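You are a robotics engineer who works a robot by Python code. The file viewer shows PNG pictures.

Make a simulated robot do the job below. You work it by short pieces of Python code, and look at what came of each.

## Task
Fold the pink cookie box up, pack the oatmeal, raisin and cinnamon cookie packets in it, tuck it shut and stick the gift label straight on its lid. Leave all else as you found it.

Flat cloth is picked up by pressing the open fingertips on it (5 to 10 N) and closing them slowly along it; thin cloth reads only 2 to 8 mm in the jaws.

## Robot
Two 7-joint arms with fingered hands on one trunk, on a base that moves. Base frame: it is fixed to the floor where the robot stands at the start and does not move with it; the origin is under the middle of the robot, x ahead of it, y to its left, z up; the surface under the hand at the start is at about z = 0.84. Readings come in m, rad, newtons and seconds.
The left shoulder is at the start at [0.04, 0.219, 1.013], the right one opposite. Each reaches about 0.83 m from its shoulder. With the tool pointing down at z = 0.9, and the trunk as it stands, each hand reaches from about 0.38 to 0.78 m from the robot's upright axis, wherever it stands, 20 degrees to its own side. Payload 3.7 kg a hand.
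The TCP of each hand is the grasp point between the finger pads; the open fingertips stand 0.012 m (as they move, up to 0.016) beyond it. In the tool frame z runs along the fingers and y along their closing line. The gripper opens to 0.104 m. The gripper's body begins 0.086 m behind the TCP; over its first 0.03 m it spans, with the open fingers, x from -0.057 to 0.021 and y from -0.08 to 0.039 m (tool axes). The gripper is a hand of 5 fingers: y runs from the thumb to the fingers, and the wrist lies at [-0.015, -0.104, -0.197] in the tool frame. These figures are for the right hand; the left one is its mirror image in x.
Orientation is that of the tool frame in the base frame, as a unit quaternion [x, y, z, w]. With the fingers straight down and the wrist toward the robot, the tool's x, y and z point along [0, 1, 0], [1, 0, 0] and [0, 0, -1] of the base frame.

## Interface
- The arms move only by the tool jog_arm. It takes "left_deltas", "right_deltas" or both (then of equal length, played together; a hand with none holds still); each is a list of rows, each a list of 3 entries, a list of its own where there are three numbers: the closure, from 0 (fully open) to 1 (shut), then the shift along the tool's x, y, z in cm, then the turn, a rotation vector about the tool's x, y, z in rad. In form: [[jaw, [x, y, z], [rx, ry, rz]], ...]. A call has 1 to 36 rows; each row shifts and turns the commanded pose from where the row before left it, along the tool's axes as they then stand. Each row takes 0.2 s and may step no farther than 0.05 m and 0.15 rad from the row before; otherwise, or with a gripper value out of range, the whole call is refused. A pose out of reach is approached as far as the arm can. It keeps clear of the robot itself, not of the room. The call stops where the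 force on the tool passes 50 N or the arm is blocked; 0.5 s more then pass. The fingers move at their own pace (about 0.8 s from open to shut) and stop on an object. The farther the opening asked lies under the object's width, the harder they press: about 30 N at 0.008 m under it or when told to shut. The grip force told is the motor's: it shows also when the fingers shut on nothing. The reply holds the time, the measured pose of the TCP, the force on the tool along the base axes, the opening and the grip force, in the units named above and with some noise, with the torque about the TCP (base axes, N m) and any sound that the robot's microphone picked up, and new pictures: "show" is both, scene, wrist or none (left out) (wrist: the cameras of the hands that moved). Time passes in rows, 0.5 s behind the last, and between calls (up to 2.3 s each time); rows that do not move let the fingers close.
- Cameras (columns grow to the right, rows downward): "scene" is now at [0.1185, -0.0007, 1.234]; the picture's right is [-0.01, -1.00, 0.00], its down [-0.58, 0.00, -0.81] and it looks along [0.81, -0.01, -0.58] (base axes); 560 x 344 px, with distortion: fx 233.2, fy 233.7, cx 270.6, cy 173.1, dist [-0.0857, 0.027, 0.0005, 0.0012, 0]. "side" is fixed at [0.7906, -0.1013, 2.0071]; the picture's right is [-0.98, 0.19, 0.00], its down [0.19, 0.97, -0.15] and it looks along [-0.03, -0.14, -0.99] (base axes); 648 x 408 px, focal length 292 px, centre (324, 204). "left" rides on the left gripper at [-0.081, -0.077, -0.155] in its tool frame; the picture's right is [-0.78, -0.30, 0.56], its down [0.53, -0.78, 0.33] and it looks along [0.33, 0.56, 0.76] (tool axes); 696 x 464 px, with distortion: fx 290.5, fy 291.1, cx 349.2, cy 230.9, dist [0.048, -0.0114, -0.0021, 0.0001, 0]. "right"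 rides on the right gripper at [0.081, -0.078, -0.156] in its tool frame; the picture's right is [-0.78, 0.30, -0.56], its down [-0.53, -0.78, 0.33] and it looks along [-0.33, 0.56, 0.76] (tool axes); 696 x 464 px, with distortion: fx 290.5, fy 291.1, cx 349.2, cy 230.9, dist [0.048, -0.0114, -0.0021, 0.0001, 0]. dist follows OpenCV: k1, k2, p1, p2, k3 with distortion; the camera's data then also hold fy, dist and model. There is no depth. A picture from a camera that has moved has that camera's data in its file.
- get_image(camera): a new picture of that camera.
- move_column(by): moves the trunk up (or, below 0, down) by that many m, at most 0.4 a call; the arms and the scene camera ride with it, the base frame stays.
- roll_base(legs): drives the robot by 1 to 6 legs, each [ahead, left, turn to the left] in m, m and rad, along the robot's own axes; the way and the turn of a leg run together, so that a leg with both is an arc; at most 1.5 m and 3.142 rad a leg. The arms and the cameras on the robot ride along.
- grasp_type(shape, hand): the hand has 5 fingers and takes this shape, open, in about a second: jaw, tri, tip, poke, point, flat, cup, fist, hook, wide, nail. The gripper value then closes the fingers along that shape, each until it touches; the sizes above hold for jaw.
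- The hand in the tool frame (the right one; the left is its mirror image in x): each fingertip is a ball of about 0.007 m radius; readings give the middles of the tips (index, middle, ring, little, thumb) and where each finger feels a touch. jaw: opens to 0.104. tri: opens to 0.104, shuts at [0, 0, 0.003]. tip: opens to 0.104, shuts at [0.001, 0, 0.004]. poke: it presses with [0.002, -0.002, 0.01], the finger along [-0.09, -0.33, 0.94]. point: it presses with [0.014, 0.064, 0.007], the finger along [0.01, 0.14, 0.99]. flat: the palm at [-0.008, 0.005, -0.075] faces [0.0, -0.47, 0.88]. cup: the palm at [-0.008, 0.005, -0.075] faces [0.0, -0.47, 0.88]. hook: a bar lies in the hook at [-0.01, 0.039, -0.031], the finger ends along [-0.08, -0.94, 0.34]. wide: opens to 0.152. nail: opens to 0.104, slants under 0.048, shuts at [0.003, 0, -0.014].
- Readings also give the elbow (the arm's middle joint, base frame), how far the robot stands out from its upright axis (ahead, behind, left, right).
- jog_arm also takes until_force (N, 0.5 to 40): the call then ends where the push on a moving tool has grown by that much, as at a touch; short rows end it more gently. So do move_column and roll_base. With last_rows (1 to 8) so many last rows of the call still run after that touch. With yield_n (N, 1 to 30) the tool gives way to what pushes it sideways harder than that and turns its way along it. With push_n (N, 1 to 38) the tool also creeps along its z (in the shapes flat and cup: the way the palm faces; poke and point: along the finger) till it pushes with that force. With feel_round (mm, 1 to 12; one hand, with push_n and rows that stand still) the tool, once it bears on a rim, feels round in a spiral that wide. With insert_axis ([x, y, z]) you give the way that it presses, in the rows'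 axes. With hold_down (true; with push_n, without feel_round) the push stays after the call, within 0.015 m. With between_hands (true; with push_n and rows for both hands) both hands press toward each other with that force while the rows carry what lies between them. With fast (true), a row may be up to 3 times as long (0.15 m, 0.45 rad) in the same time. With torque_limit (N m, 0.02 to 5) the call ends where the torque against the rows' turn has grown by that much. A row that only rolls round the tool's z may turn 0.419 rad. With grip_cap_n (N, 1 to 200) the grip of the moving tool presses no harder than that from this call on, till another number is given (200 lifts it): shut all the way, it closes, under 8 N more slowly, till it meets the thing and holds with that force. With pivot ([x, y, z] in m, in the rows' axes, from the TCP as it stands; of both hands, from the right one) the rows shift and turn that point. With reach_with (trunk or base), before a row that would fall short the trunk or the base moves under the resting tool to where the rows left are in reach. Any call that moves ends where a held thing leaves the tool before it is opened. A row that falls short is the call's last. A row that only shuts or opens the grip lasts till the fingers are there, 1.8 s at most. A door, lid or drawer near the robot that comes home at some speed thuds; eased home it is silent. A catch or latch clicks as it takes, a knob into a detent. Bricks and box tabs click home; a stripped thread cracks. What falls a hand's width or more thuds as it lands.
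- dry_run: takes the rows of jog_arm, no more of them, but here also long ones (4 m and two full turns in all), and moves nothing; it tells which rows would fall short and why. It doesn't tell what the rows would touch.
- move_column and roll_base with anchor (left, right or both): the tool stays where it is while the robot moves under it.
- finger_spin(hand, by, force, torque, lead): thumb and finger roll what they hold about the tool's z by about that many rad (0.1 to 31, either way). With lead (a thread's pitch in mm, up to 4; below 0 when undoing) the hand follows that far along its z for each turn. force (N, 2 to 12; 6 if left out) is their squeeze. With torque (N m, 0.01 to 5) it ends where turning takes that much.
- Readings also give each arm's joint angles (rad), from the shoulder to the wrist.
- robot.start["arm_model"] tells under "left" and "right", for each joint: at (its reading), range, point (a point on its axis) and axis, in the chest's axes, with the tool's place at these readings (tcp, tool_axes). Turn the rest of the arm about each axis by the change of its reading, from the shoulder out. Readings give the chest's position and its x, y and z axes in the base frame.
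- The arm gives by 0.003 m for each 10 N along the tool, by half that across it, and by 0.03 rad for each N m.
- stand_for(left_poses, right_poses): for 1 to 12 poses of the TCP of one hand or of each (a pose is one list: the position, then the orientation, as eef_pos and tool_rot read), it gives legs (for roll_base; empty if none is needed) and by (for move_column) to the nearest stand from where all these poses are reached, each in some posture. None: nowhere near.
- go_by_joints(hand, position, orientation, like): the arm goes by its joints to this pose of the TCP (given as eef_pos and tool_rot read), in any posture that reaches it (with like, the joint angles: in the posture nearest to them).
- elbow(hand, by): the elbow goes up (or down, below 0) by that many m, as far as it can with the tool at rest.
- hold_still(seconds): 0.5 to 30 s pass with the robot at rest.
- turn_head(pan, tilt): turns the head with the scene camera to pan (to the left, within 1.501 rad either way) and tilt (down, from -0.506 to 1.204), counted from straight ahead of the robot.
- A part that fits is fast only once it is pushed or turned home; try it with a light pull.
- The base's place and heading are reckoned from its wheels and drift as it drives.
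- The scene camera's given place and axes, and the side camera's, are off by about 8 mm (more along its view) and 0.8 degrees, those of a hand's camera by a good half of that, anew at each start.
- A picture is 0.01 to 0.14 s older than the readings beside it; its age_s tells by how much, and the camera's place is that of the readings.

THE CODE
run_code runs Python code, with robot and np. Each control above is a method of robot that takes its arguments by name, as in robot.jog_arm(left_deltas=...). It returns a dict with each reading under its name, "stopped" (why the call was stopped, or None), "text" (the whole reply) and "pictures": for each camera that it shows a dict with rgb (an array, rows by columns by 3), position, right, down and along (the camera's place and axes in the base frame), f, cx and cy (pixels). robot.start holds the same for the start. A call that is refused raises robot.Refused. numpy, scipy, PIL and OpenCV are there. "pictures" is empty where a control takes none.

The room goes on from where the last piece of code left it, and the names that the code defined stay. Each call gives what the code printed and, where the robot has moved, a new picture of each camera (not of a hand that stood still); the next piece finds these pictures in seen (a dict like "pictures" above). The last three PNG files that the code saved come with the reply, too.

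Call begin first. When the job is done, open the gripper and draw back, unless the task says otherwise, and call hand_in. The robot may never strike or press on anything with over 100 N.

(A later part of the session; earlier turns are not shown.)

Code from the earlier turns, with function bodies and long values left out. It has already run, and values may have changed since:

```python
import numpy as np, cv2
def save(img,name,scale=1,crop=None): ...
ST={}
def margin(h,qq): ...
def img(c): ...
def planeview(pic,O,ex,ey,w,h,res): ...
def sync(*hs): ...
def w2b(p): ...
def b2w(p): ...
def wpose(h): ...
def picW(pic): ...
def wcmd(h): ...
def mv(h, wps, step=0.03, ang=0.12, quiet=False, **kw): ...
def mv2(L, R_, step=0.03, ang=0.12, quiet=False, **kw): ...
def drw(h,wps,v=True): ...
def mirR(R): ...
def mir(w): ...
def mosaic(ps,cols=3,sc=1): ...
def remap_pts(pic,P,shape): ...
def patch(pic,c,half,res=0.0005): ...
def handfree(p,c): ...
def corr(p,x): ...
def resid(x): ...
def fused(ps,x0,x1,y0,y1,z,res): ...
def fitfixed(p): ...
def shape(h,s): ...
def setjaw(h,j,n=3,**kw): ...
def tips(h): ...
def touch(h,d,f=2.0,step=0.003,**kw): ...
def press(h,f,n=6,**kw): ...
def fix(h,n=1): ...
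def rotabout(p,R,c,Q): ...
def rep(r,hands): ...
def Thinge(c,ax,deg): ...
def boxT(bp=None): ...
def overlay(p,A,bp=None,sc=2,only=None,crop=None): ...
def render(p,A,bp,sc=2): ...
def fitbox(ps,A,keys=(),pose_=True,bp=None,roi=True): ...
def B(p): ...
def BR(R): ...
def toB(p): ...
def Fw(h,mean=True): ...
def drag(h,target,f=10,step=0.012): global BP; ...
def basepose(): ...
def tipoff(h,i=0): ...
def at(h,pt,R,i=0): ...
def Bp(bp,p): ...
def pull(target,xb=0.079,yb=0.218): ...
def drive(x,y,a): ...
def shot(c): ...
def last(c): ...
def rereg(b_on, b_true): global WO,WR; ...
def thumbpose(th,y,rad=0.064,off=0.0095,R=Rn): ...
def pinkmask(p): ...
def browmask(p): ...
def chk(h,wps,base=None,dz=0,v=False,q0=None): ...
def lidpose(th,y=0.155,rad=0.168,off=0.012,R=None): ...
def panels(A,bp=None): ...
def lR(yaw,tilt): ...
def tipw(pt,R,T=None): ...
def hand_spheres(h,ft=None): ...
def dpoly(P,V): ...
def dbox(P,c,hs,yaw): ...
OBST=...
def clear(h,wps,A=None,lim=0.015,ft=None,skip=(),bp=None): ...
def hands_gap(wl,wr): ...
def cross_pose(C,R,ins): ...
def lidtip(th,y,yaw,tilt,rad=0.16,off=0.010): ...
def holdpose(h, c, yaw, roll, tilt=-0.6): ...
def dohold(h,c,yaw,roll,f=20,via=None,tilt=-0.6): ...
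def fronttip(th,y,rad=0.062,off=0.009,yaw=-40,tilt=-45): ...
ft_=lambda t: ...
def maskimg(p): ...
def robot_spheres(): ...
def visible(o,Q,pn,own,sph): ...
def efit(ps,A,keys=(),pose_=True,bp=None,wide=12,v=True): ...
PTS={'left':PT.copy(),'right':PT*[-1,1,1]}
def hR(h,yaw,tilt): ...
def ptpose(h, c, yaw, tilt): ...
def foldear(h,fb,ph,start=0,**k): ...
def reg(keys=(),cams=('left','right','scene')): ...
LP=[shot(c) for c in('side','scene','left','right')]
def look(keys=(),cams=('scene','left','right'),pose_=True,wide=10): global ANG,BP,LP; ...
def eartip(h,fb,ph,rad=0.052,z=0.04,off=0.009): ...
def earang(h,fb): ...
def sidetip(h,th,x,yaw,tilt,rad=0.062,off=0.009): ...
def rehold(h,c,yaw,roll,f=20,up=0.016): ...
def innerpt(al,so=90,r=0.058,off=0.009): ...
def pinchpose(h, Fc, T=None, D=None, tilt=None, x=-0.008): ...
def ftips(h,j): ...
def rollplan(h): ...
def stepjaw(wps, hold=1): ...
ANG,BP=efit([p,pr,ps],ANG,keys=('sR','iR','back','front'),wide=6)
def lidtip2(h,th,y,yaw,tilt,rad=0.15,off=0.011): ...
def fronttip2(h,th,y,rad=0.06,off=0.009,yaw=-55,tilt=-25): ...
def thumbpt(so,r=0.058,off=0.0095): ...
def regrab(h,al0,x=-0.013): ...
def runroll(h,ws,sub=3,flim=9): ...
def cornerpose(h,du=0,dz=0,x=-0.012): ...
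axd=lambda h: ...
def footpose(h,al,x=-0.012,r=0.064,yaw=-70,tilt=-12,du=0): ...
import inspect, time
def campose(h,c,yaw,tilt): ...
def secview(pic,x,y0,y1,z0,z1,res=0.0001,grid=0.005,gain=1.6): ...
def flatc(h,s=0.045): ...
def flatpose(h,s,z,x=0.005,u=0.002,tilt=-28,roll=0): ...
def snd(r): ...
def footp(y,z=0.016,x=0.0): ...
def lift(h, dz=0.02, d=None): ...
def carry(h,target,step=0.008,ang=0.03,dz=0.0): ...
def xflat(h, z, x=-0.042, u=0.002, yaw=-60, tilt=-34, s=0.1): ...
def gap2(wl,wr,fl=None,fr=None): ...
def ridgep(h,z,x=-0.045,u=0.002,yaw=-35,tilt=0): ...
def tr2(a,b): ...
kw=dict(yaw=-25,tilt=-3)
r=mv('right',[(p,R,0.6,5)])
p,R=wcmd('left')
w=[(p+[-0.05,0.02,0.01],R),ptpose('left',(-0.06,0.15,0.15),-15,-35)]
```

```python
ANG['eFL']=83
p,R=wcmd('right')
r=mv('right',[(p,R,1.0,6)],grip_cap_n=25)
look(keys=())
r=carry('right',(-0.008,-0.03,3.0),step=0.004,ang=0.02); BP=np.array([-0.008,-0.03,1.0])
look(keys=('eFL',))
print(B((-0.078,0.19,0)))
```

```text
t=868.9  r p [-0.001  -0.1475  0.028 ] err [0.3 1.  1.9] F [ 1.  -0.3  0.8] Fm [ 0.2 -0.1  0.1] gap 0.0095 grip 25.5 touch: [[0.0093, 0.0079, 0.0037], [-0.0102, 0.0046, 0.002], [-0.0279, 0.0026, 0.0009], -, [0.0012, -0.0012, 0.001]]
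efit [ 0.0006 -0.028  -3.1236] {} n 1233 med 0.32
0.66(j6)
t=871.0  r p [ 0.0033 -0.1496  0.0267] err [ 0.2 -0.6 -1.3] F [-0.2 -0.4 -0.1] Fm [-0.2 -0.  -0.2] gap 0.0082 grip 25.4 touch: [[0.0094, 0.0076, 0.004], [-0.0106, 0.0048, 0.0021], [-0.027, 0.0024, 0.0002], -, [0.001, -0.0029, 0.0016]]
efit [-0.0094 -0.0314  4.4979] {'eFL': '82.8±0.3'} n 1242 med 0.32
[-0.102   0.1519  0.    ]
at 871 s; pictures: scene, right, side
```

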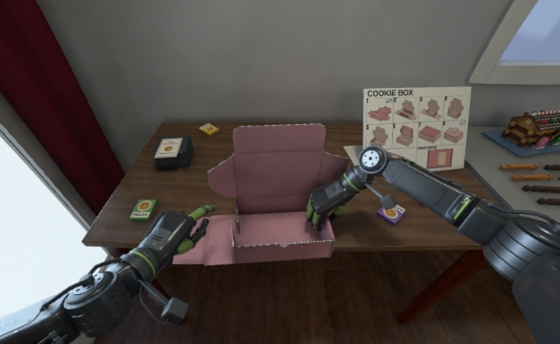

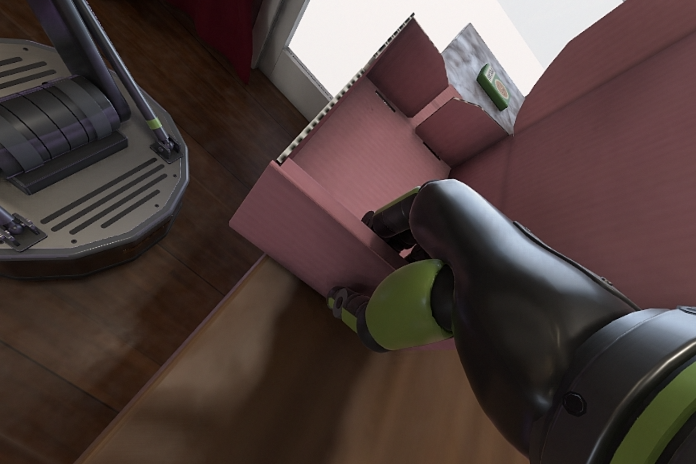

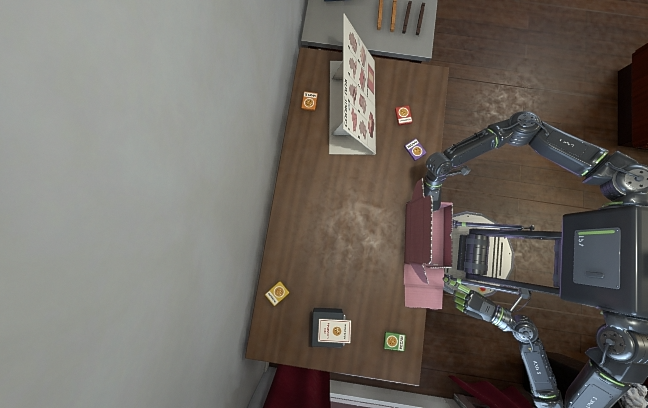

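```python
r=carry('right',(-0.001,-0.03,4.0),step=0.003,ang=0.02); BP=np.array([-0.001,-0.03,3.0])
sync('right'); p,R=wcmd('right'); r=mv('right',[(p,R,0.65,5)])
mv('right',[(p+[0,0,0.10],R)],step=0.02)
look(keys=('front','back','sR','dL','eFL','eBL','lid'))
print(B((-0.078,0.19,0)))
p,R=wcmd('right'); mv('right',[(p+[-0.01,0.02,0.03],R,0,4)])
shape('right','tip'); print(ST['right_fingertips'])
for c,yaw,roll in(((0.01,0.02),80,0),((0.01,0.03),70,0),((0.012,0.02),90,0),((0.012,0.02),60,0),((0.012,0.02),75,10),((0.012,0.02),75,-10)):
    w=holdpose('right',c,yaw,roll,0); print(c,yaw,roll,chk('right',[w]),[toB(w[0]+w[1]@np.array(ST['right_fingertips'][i])).round(3) for i in(0,4)]); clear('right',[w],skip=('table','base'),lim=0.02)
```

```text
0.65(j6)
t=872.1  r p [ 0.0111 -0.1473  0.028 ] err [0.4 1.  1.3] F [-0.3 -0.1 -0.2] Fm [ 0.2 -0.3 -0.2] gap 0.0081 grip 25.0 touch: [[0.0092, 0.007, 0.0041], [-0.0099, 0.0061, 0.0016], [-0.0274, 0.003, 0.0004], -, [0.0014, -0.0032, 0.0012]]
t=874.4  r p [ 0.0107 -0.1475  0.0278] err [-0.5 -0.2 -0.2] F [ 0.8 -0.1 -0.6] Fm [0.  0.  0.4] gap 0.0373
t=875.8  r p [ 0.0104 -0.1481  0.1261] err [-0.7 -0.8 -1.9] F [ 1.   0.4 -0.5] gap 0.0379
efit [-0.0034 -0.0302  4.8462] {'front': '91.0±0.1', 'back': '88.6±0.3', 'sR': '86.6±0.2', 'dL': '26.5±0.5', 'eFL': '82.9±0.3', 'eBL': '97.6±0.4', 'lid': '1.5±0.5'} n 1427 med 0.27
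[-0.0971  0.1525  0.    ]
t=877.1  r p [ 0.0003 -0.1287  0.1575] err [-0.8 -1.4 -0.5] F [-0.2  0.8 -0.9] gap 0.0958
[[-0.0001, 0.0584, 0.0029], [-0.009, -0.0042, -0.0427], [-0.0256, -0.0066, -0.0509], [-0.0356, -0.0086, -0.0575], [0.0009, -0.0591, 0.0016]]
(0.01, 0.02) 80 0 0.77(j2) [array([0.021, 0.078, 0.008]), array([-0.001, -0.038,  0.01 ])]
r clear: back 11mm little@0, lid 7mm palm@0
(0.01, 0.03) 70 0 0.79(j2) [array([0.031, 0.085, 0.008]), array([-0.011, -0.025,  0.01 ])]
r clear: back 8mm little@0, lid 4mm palm@0, eBL 15mm index@0
(0.012, 0.02) 90 0 0.72(j2) [array([0.013, 0.079, 0.008]), array([ 0.011, -0.039,  0.01 ])]
r clear: back 13mm little@0, lid -2mm wrist@0, tuck 2mm wrist@0, eBL 20mm index@0, dR 4mm wrist@0
(0.012, 0.02) 60 0 0.84(j2) [array([0.042, 0.071, 0.008]), array([-0.018, -0.031,  0.01 ])]
r clear: back 4mm little@0, lid 1mm palm@0
(0.012, 0.02) 75 10 0.84(j2) [array([0.028, 0.077, 0.008]), array([-0.004, -0.037,  0.01 ])]
r clear: back 18mm little@0, lid 19mm little@0, eBL 20mm index@0
(0.012, 0.02) 75 -10 0.71(j2) [array([0.028, 0.077, 0.008]), array([-0.004, -0.037,  0.01 ])]
r clear: back -6mm little@0, lid -11mm palm@0, tuck -1mm wrist@0, dR -5mm wrist@0
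at 878 s; pictures: scene, right, side
```

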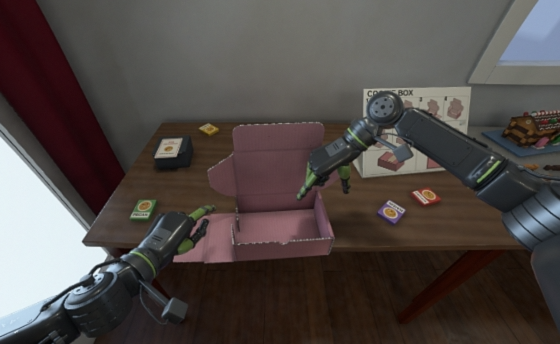

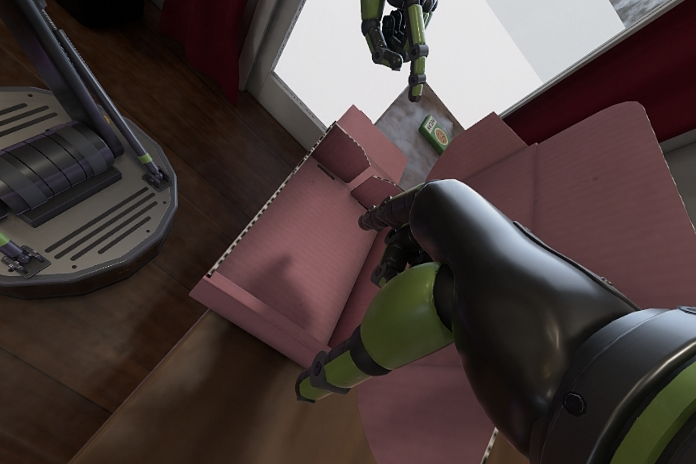

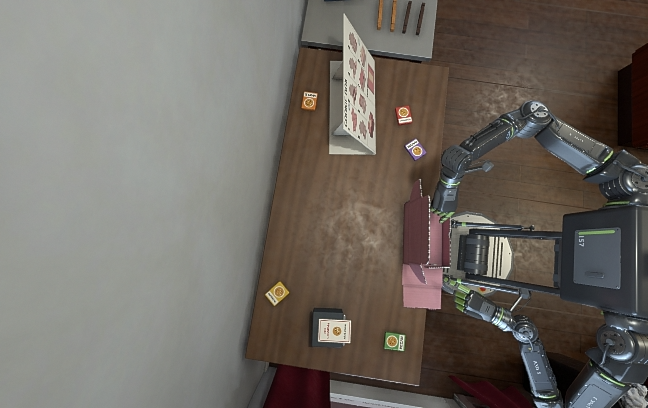

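```python
w=holdpose('right',(0.012,-0.034),78,12,0); clear('right',[w],skip=('table','base'),lim=0.025); print(chk('right',[w]))
r=dohold('right',(0.012,-0.034),78,12,f=22,tilt=0)
look(keys=('dL','lid','back'))
for yaw,tilt in((-15,-35),(-25,-35),(-10,-45)):
    wl=[ptpose('left',c,yaw,tilt) for c in((0.0,0.15,0.16),(0.04,0.155,0.155),(0.08,0.158,0.15),(0.115,0.155,0.145),(0.13,0.15,0.14))]
    print(yaw,tilt,chk('left',wl),gap2(wl[-1],wpose('right'))); clear('left',wl,skip=('dL',))
```

```text
r clear: back 22mm little@0, lid 23mm little@0, eFR 12mm thumb@0, eBR 13mm thumb@0, sR 18mm thumb@0, iR 11mm thumb@0
0.94(j4)
r clear: eFR 12mm thumb@1, iR 11mm thumb@2
t=882.8 STOP: stopped in row 7 (right hand): the force on the tool changed by as much as was asked; the commanded pose now l  r p [ 0.0129 -0.0622  0.01  ] F [-0.4 -0.4  2.1] gap 0.1028 touch: [[0.001, 0.058, 0.0096], -, -, -, [0.0015, -0.0602, 0.0079]]
t=884.5  r p [ 0.0124 -0.0609  0.01  ] F [-2.5 -1.8 22.1] Fm [-2.4 -1.  16.8] gap 0.1032 touch: [[0.0023, 0.0619, 0.0071], -, -, -, [0.0011, -0.0621, 0.0056]]
efit [-0.0046 -0.0297  4.5393] {'dL': '28.2±1.0', 'lid': '-1.0±0.5', 'back': '89.3±0.4'} n 1138 med 0.30
-15 -35 0.04(j4) 0.17(j4) 0.31(j4) 0.44(j4) 0.51(j4) 147mm cam/palm
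l clear: ok
-25 -35 0.09(j4) 0.23(j4) 0.38(j4) 0.51(j4) 0.58(j4) 163mm thumb/ring
l clear: ok
-10 -45 0.11(j4) 0.22(j4) 0.36(j4) 0.48(j4) 0.55(j4) 119mm cam/palm
l clear: ok
at 884 s; pictures: scene, right, side
```

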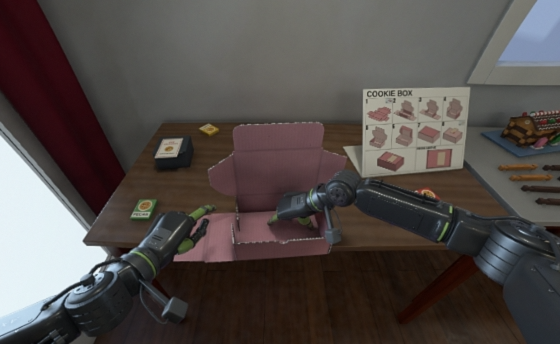

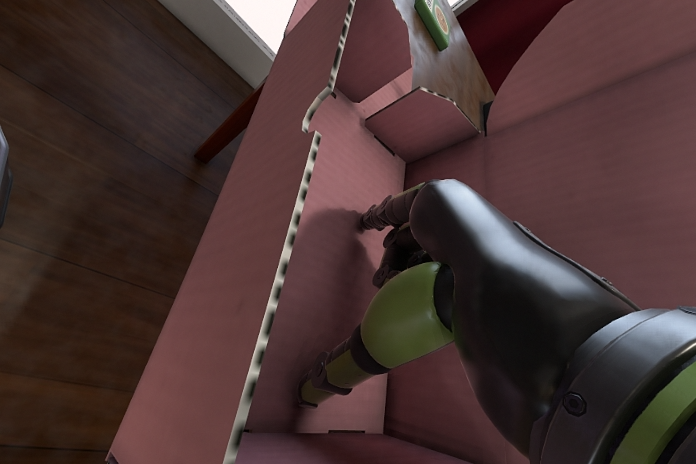

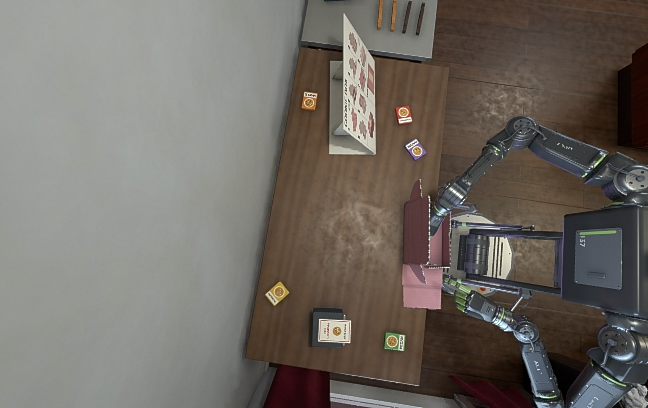

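```python
sync('left'); yaw,tilt=-22,-35
mv('left',[ptpose('left',(0.0,0.15,0.155),yaw,tilt),ptpose('left',(0.03,0.154,0.152),yaw,tilt)])
for c in((0.06,0.158,0.15),(0.085,0.16,0.148),(0.11,0.156,0.145)):
    r=mv('left',[ptpose('left',c,yaw,tilt),ptpose('left',c,yaw,tilt)+(None,2)],step=0.008)
ANG['dL']=-12; ANG['lid']=-14
look(keys=('dL','lid','back'),wide=14)
save(overlay(LP[0],ANG,sc=4,crop=(140,100,400,290)),'b.png',1)
```

```text
t=886.3  l p [-0.0296  0.1552  0.1171] err [1.2 0.8 1.1] F [0.2 1.1 1.1] gap 0.0962
t=888.2  l p [-0.0014  0.1619  0.1166] err [-0.2  1.2  2.6] F [-0.2 -0.8  0.5] Fm [-0.4 -0.3  0.1] gap 0.0000 touch: [[-0.0108, 0.0697, 0.0047], -, -, -, -]
t=890.0  l p [0.023  0.1648 0.1135] err [-0.6  0.1  1.5] F [-0.6  0.3  0.4] Fm [-0.8 -0.1 -0.1] gap 0.0962 touch: [[-0.0101, 0.0683, 0.0053], -, -, -, -]
t=891.9  l p [0.0499 0.1609 0.1091] err [ 1.1 -1.8  0.1] F [-2.   0.8 -0.9] Fm [-2.3  0.1 -0.3] gap 0.0000 touch: [[-0.0134, 0.0693, 0.0046], -, -, -, -]
efit [-0.0036 -0.0296  4.6361] {'dL': '-23.8±0.4', 'lid': '-9.4±0.5', 'back': '85.3±0.3'} n 981 med 0.23
at 893 s; pictures: scene, right, left, side, b.png
```

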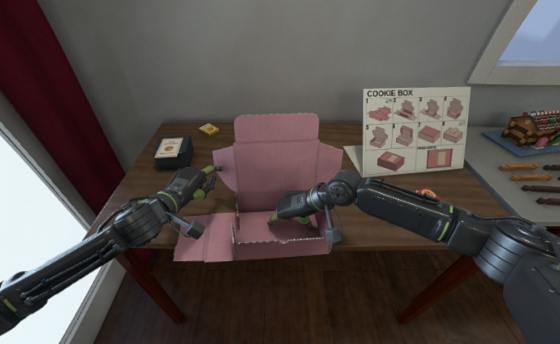

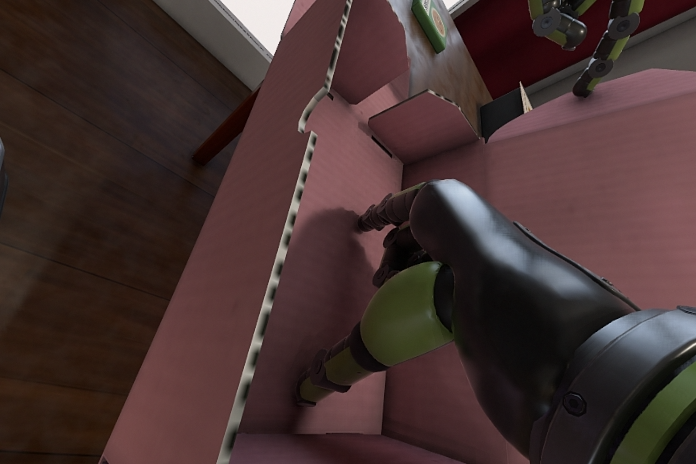

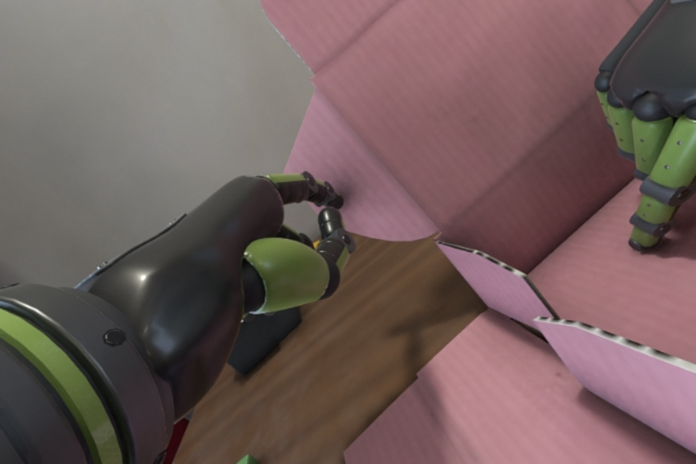

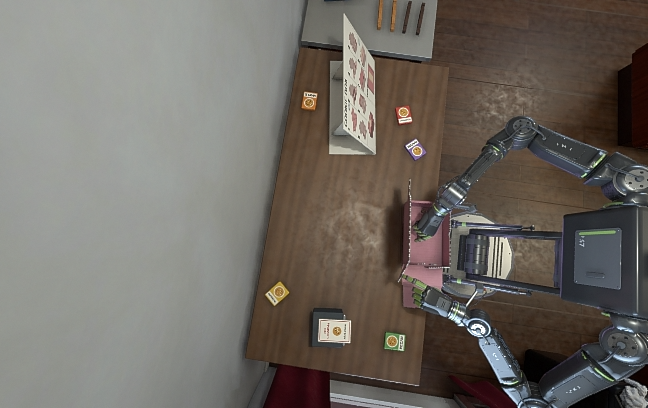

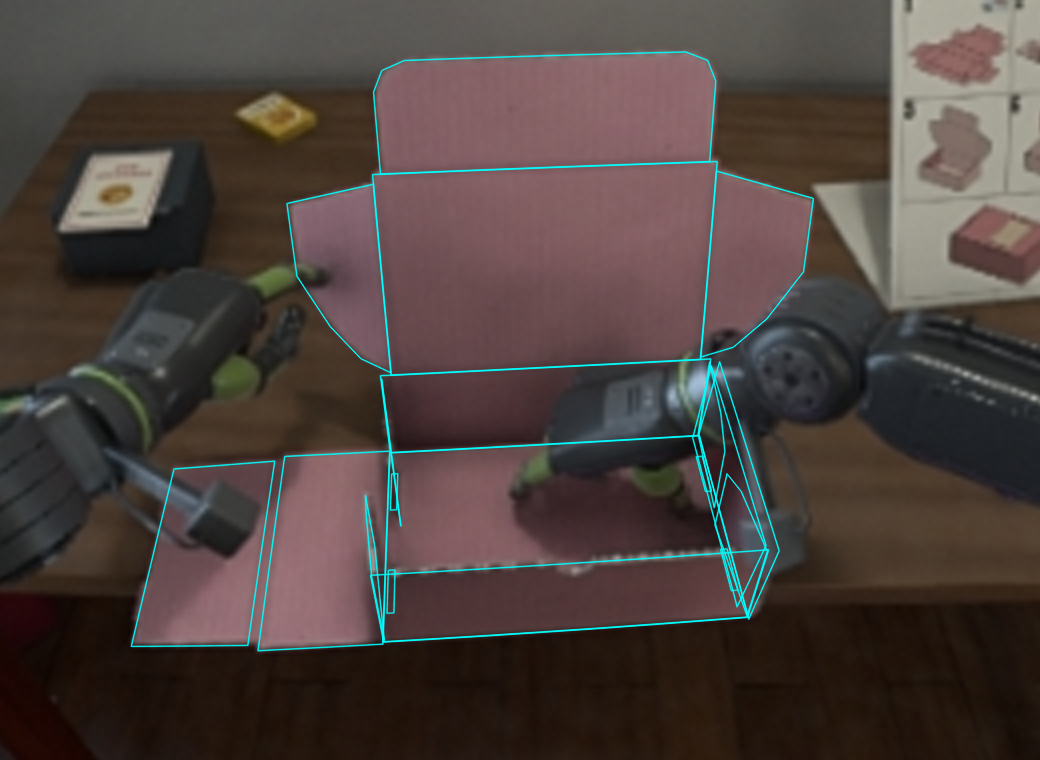

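```python
c=(0.127,0.152,0.143)
r=mv('left',[ptpose('left',c,yaw,tilt),ptpose('left',c,yaw,tilt)+(None,2)],step=0.008)
r=mv('left',[ptpose('left',(0.08,0.158,0.148),yaw,tilt),ptpose('left',(0.01,0.165,0.15),yaw,tilt)],step=0.015)
ANG['dL']=-3; ANG['lid']=-3; ANG['back']=88
look(keys=('dL','lid','back','front','eFL','eBL'),wide=14)
save(overlay(LP[0],ANG,sc=4,crop=(140,100,400,290)),'b.png',1)
```

```text
t=896.1  l p [0.0686 0.1616 0.1092] err [1.9 1.3 2.2] F [-3.1  1.5 -0.6] Fm [-2.4  0.9  0.2] gap 0.0000 touch: [[-0.0184, 0.0678, 0.005], -, -, -, -]
t=898.6  l p [-0.0499  0.1657  0.115 ] err [1.1 1.8 1. ] F [ 0.9 -0.   1. ] gap 0.0000
efit [-0.0035 -0.0297  4.6739] {'dL': '-10.3±0.8', 'lid': '-2.4±0.6', 'back': '84.6±0.4', 'front': '90.8±0.2', 'eFL': '83.2±0.3', 'eBL': '95.1±0.4'} n 1078 med 0.22
at 899 s; pictures: scene, left, side, b.png
```

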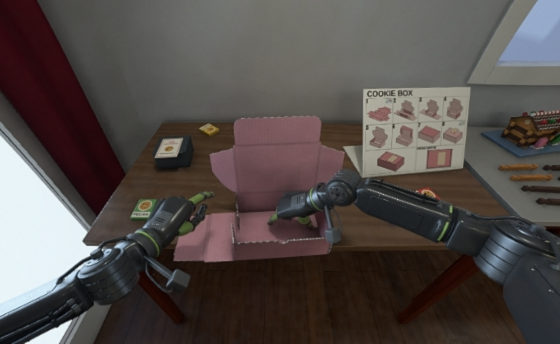

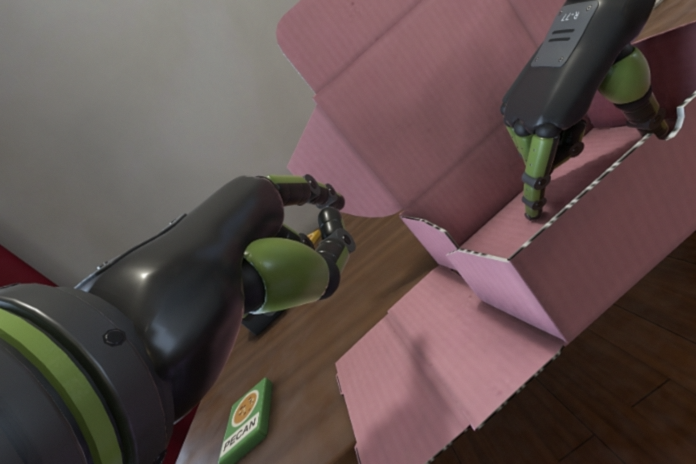

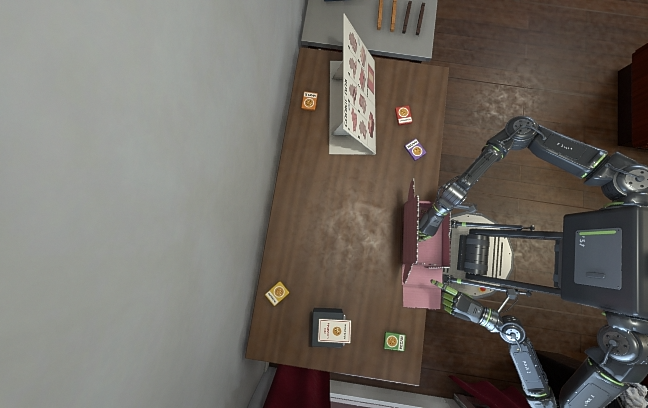

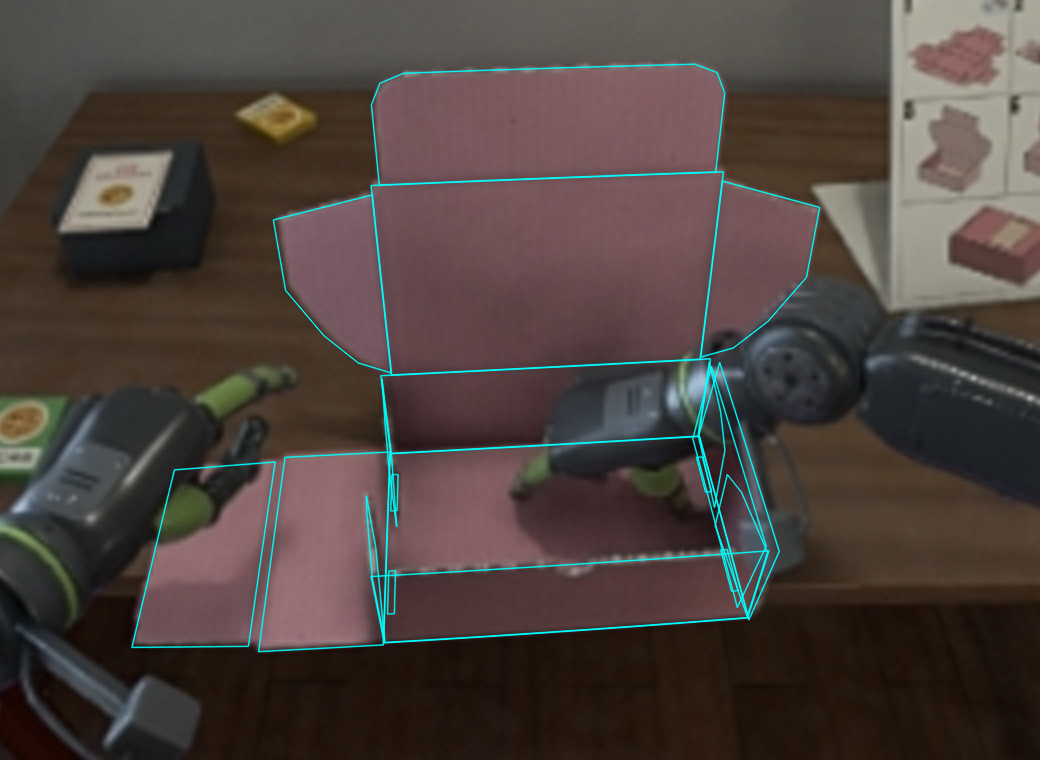

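```python
h='left'
pre=[ptpose(h,(-0.04,0.19,0.08),-40,-30),ptpose(h,(-0.10,0.21,0.04),-25,-35),ptpose(h,(-0.10,0.185,-0.005),-10,-48),sidetip(h,0,-0.055,-8,-50,off=0.026)]
arcs=[(10,-.055,.021,.06,-8,-50),(25,-.052,.02,.057,-8,-48),(40,-.048,.018,.054,-8,-46),(55,-.045,.015,.052,-8,-44),(72,-.045,.013,.052,-8,-42),(80,-.045,.011,.052,-8,-42),(88,-.045,.0095,.052,-8,-42),(93,-.045,.009,.052,-8,-42)]
arc=[sidetip(h,t,x,yw,tl,rad=rd,off=o) for t,x,o,rd,yw,tl in arcs]
print(chk(h,pre+arc)); drw(h,pre+arc)
for w in pre: clear(h,[w],lim=0.012)
for a,w in zip(arcs,arc):
    A=dict(ANG); A['sL']=a[0]; print(a[0],gap2(w,wpose('right')),end=' '); clear(h,[w],A,lim=0.012)
```

```text
0.29(j4) 0.20(j4) 0.50(j4) 0.67(j4) 0.60(j4) 0.51(j4) 0.43(j4) 0.37(j4) 0.31(j4) 0.30(j4) 0.30(j4) 0.31(j4)
left every row is in reach
l clear: ok
l clear: ok
l clear: ok
l clear: sL -4mm index@0, iL 10mm index@0
10 162mm index/index l clear: sL -7mm index@0, iL 8mm index@0
25 154mm index/index l clear: sL -7mm index@0, iL 4mm index@0
40 143mm index/index l clear: sL -10mm index@0, iL -2mm index@0
55 130mm index/index l clear: sL -6mm index@0, iL -4mm index@0
72 117mm index/index l clear: sL 1mm index@0, iL 0mm index@0
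80 110mm index/index l clear: eFL 8mm index@0, sL 3mm index@0, iL 3mm index@0
88 102mm index/index l clear: front 8mm thumb@0, eFL -0mm index@0, sL 1mm index@0, iL 6mm index@0
93 98mm index/index l clear: front 4mm thumb@0, eFL -5mm index@0, sL 0mm index@0, iL 8mm index@0
at 902 s; pictures: scene, side
```

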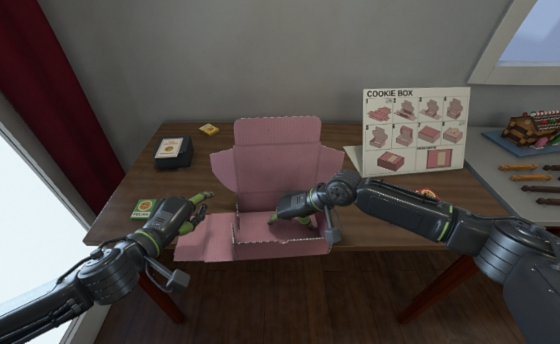

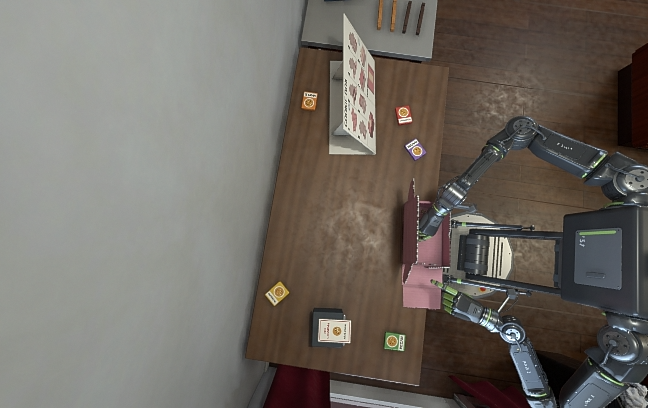

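```python
sync(h)
mv(h,pre[:3]); fix(h); mv(h,[pre[3]],step=0.012)
for w in arc[:4]:
    r=mv(h,[w,w+(None,1)],step=0.007)
    if r['stopped'] or np.linalg.norm(Fw(h))>10: break
ANG['sL']=60
look(keys=('sL','iL','eFL','back','lid'),wide=14)
save(overlay(LP[0],ANG,sc=4,crop=(140,100,400,290)),'b.png',1)
```

```text
t=905.9  l p [-0.1596  0.1628 -0.0511] err [-1.8 -1.2  0.3] F [ 0.1 -0.2 -0.2] gap 0.0000
t=909.3  l p [-0.1104  0.161  -0.0727] err [ 1.  -0.1  0.1] F [ 1.1 -0.1 -0.1] gap 0.0000
t=910.4  l p [-0.1103  0.1616 -0.0582] err [ 1.2 -0.3 -1.1] F [-0.5 -0.4 -2. ] gap 0.0961 touch: [[-0.0139, 0.0617, -0.0329], -, -, -, -]
t=911.8  l p [-0.1083  0.1601 -0.0395] err [ 1.6  0.5 -0.1] F [-0.9 -0.6 -2.9] gap 0.0000 touch: [[-0.0159, 0.0601, -0.037], -, -, -, -]
t=913.2  l p [-0.1039  0.1543 -0.0237] err [ 3.1  1.4 -0.7] F [-1.3  1.3 -1.9] gap 0.0000 touch: [[-0.018, 0.0595, -0.0419], -, -, -, -]
t=914.4  l p [-0.1014  0.1421 -0.0097] err [ 3.3 -0.3 -1.3] F [-0.1  0.4 -2.5] gap 0.0961 touch: [[-0.0198, 0.0561, -0.0434], -, -, -, -]
efit [-0.0044 -0.0309  4.3096] {'sL': '58.5±0.2', 'iL': '0.6±0.5', 'eFL': '86.7±0.3', 'back': '82.9±0.3', 'lid': '-1.9±0.6'} n 990 med 0.33
at 915 s; pictures: scene, right, left, side, b.png
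```

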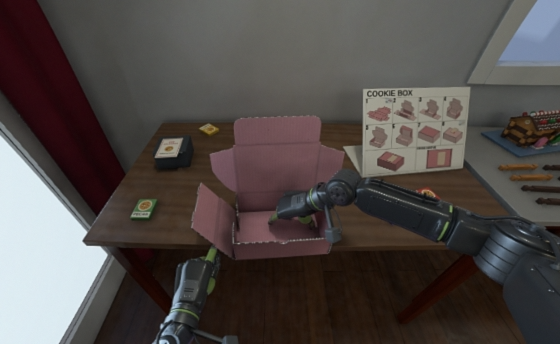

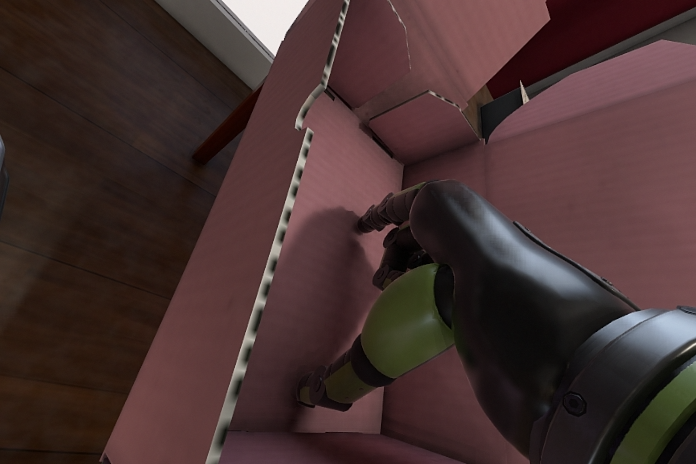

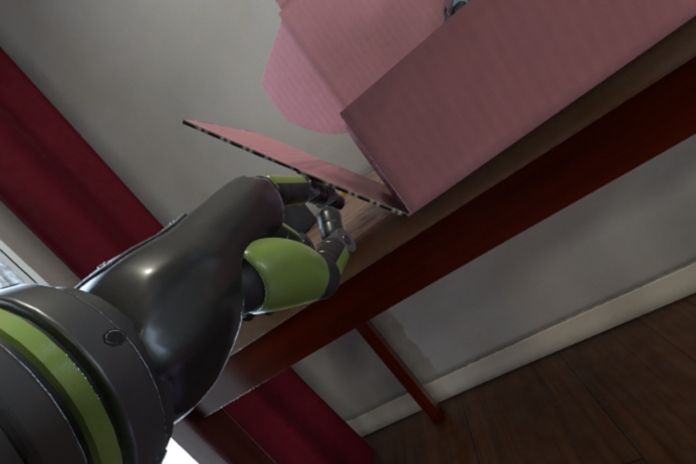

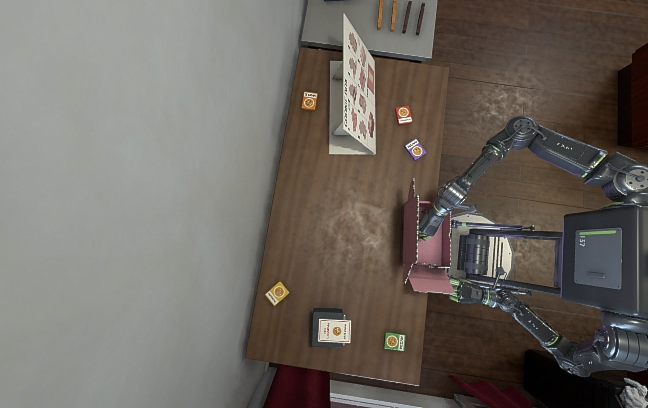

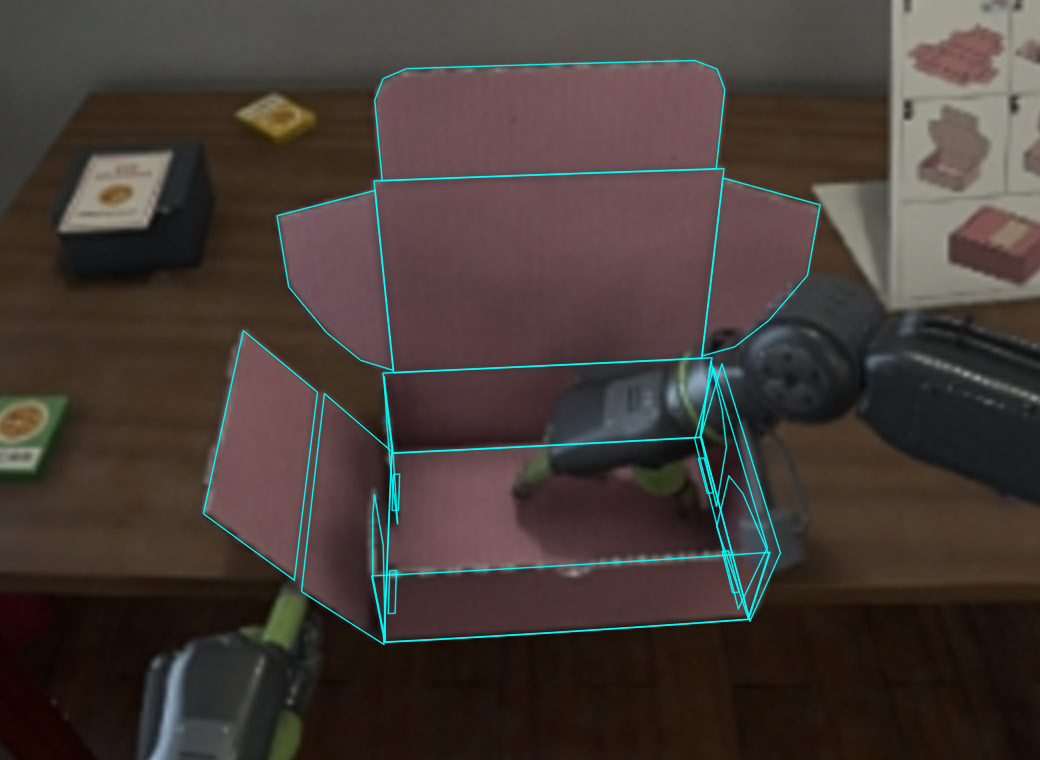

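```python
for w in arc[4:]:
    r=mv(h,[w,w+(None,1)],step=0.006)
    if r['stopped'] or np.linalg.norm(Fw(h))>6: break
ANG['sL']=88
look(keys=('sL','iL','back','lid','front'),wide=10)
save(overlay(LP[0],ANG,sc=4,crop=(140,100,400,290)),'b.png',1)
```

```text
t=918.2  l p [-0.1012  0.1312  0.0046] err [3.8 2.3 0. ] F [ 0.3  1.2 -1.3] gap 0.0000 touch: [[-0.0209, 0.0545, -0.0411], -, -, -, -]
t=919.2  l p [-0.1026  0.122   0.0073] err [ 1.7  1.7 -1.1] F [-0.6  1.7 -0.6] gap 0.0961 touch: [[-0.0215, 0.0619, -0.0168], -, -, -, -]
t=920.4  l p [-0.1016  0.1125  0.0101] err [ 2.1  0.7 -0.7] F [-0.5  2.6 -1. ] gap 0.0000 touch: [[-0.0195, 0.0638, 0.0012], -, -, -, -]
t=921.5  l p [-0.1009  0.1089  0.0113] err [ 2.4  2.1 -0.2] F [-0.6  4.1 -0.8] gap 0.0959 touch: [[-0.018, 0.0632, 0.0006], -, -, -, [-0.0225, 0.0374, -0.0216]]
efit [-0.0043 -0.0305  4.3664] {'sL': '84.1±0.3', 'iL': '13.1±0.6', 'back': '83.0±0.4', 'lid': '-1.3±0.6', 'front': '89.0±0.2'} n 1018 med 0.31
at 922 s; pictures: scene, left, side, b.png
```

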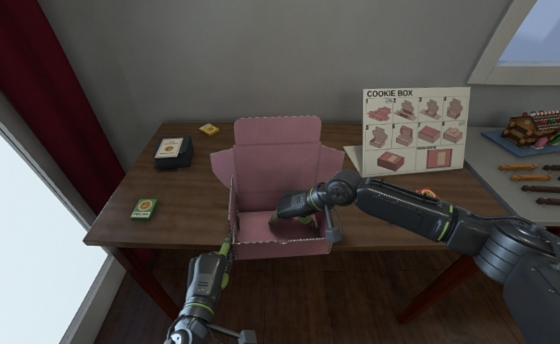

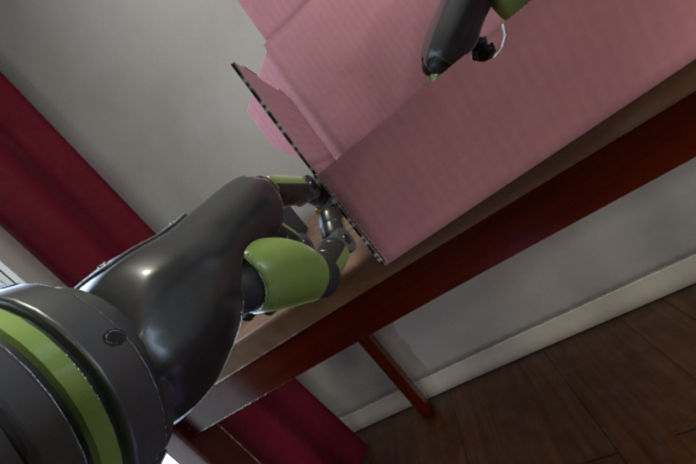

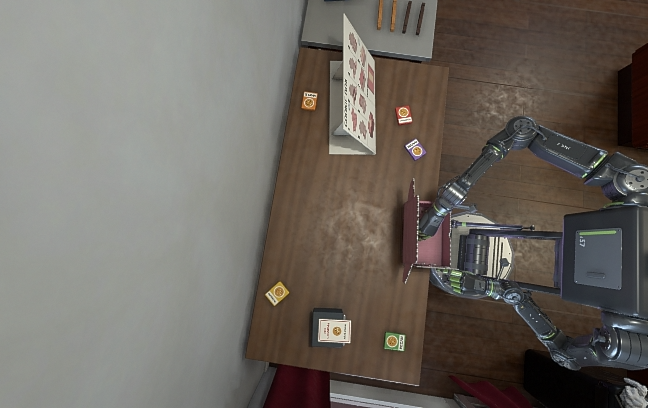

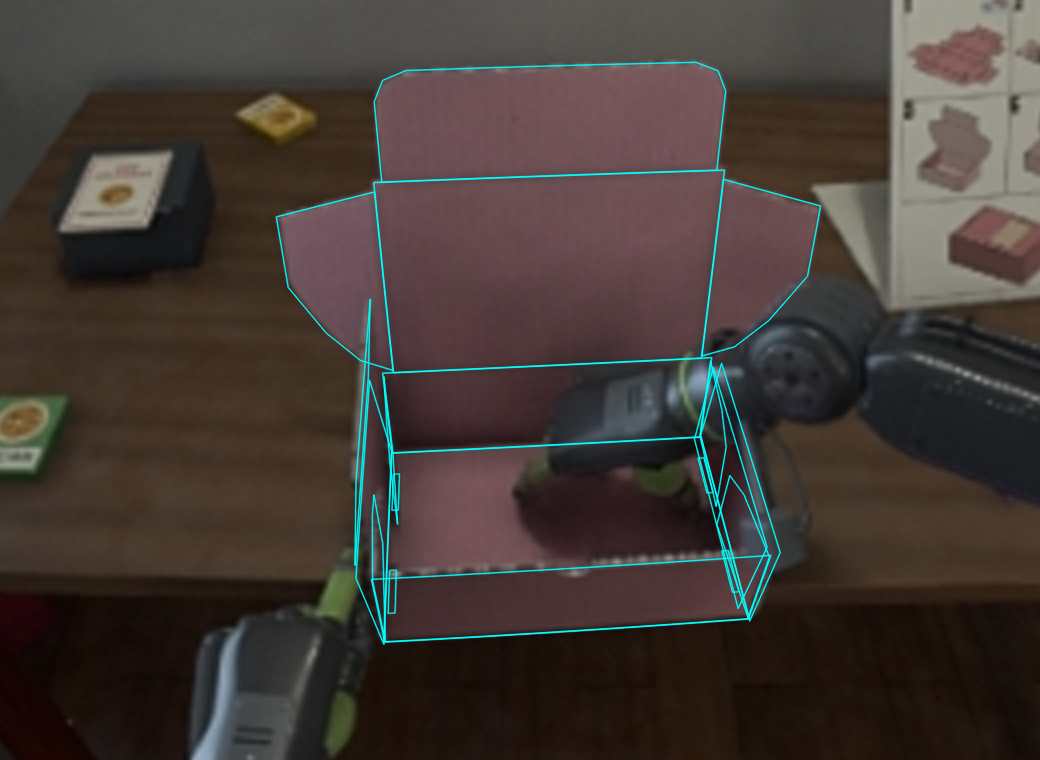

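```python
mv(h,[sidetip(h,72,-.05,-8,-42,rad=.052,off=.02),sidetip(h,50,-.06,-8,-42,rad=.056,off=.024),ptpose(h,(-0.105,0.19,0.04),-15,-40)],step=0.012)
ANG['sL']=62; ANG['iL']=0
look(keys=('sL','back','lid','front','tuck'),wide=14)
V=panels(ANG)['tuck']; top=toB(V[3:5].mean(0)); print(top)
yw,tl=-40,-5
wl=[ptpose(h,(-0.10,0.21,0.13),-30,-35),ptpose(h,(-0.04,0.18,0.26),-40,-20),ptpose(h,(0.05,0.09,top[2]+0.03),yw,tl),ptpose(h,(top[0]+0.018,0.06,top[2]+0.025),yw,tl),ptpose(h,(top[0]+0.015,0.06,top[2]-0.011),yw,tl),ptpose(h,(0.07,0.06,top[2]-0.008),yw,tl)]
print(chk(h,wl)); drw(h,wl); clear(h,wl[:-1],lim=0.02); print([gap2(w,wpose('right')) for w in wl])
```

```text
t=926.9  l p [-0.1653  0.172   0.0003] err [ 1.8 -1.1  0.5] F [-0.5 -0.2  1.2] gap 0.0000
efit [-0.0044 -0.0303  4.3459] {'sL': '62.7±0.1', 'back': '83.1±0.3', 'lid': '-3.0±0.6', 'front': '89.2±0.2', 'tuck': '5.5±0.9'} n 1083 med 0.28
[ 0.1168 -0.      0.296 ]
X0.008/0.03(j4) 0.10(j4) 0.18(j2) 0.03(j2) 0.03(j2) 0.08(j2)
left left hand would fall short: row 1, 2, 3, 4 (row 1: joint 4 at its end (1 is at the shoulder); short by 0.014 m and 0.035 rad; another posture of the arm reaches the last pose; with reach_with the robot looks for a place from which the rows are in reach)
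l clear: tuck 6mm index@4
['211mm index/index', '223mm index/palm', '205mm index/wrist', '219mm index/wrist', '188mm index/palm', '170mm index/wrist']
at 930 s; pictures: scene, left, side
```

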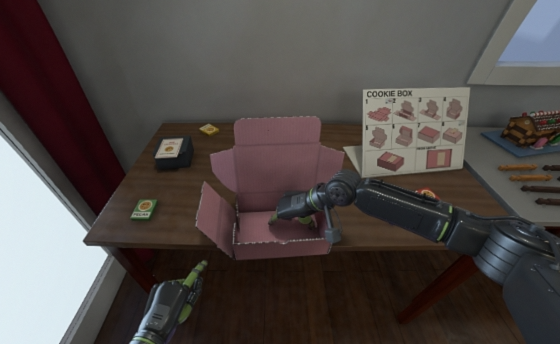

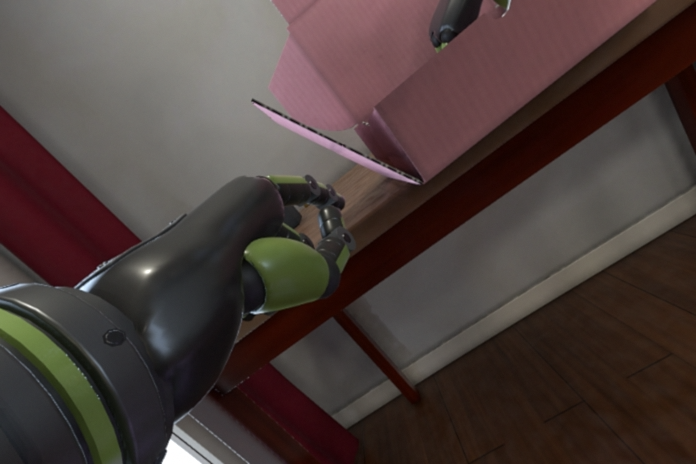

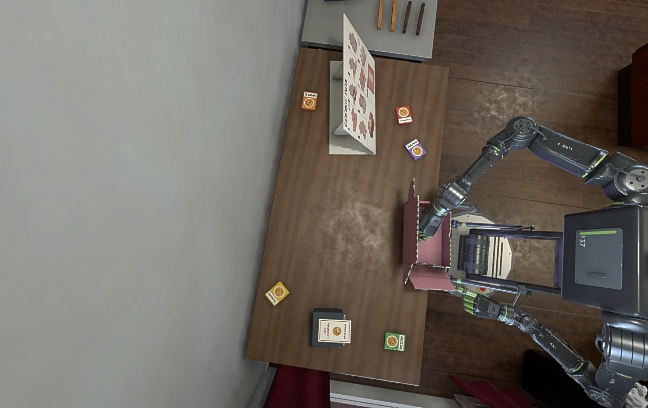

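```python
yw,tl=-72,-40
zz=0.268; xt=0.1135
wl=[ptpose(h,(-0.10,0.25,0.07),-35,-35),ptpose(h,(-0.06,0.27,0.17),-60,-35),ptpose(h,(0.03,0.23,0.26),yw,tl),ptpose(h,(xt+0.02,0.15,zz+0.005),yw,tl),ptpose(h,(xt+0.02,0.088,zz),yw,tl),ptpose(h,(0.075,0.088,zz),yw,tl)]
print(chk(h,wl)); ok=drw(h,wl); clear(h,wl[:-1],lim=0.025); print([gap2(w,wpose('right')) for w in wl])
```

```text
0.25(j1) 0.57(j4) 0.98(j4) 1.01(j6) 1.11(j7) 0.98(j4)
left every row is in reach
l clear: tuck 5mm index@4
['234mm index/index', '262mm index/index', '260mm index/palm', '225mm index/palm', '187mm index/palm', '168mm index/palm']
at 932 s; pictures: scene, side
```

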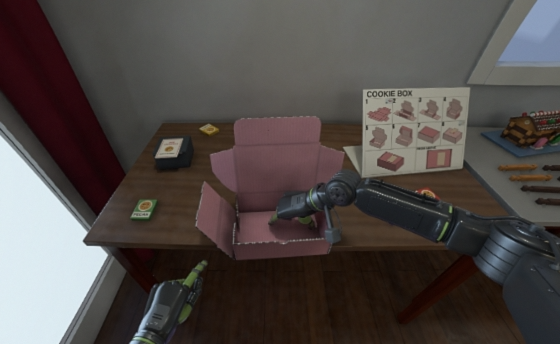

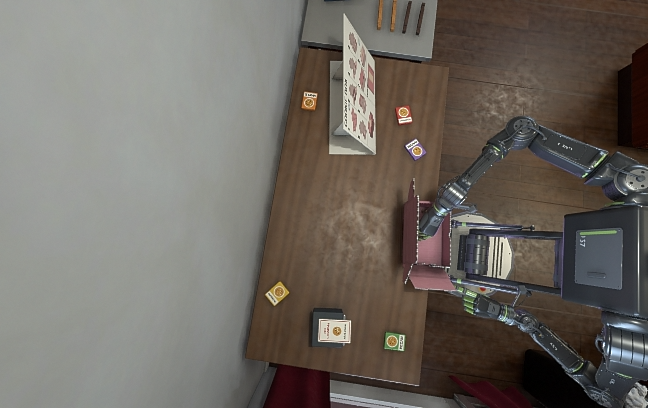

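```python
mv(h,wl[:-1]); mv(h,[wl[-1],wl[-1]+(None,2)],step=0.008)
ANG['back']=89; ANG['lid']=2; ANG['tuck']=3
look(keys=('back','lid','tuck'),wide=14)
save(overlay(LP[0],ANG,sc=4,crop=(140,80,400,290)),'b.png',1)
```

```text
t=938.8  l p [0.122  0.1187 0.2263] err [ 5.1  2.4 -1.5] F [0.4 0.4 0.7] gap 0.0000
t=941.8  l p [0.0613 0.1136 0.2266] err [ 2.8  1.8 -1.2] F [-0.4 -0.1 -0.2] Fm [ 0.1  0.1 -0.3] gap 0.0000 touch: [[-0.0205, 0.056, -0.0238], -, -, -, -]
efit [-0.0037 -0.0315  4.141 ] {'back': '90.1±0.2', 'lid': '2.4±0.4', 'tuck': '1.4±0.6'} n 1240 med 0.34
at 943 s; pictures: scene, left, side, b.png
```

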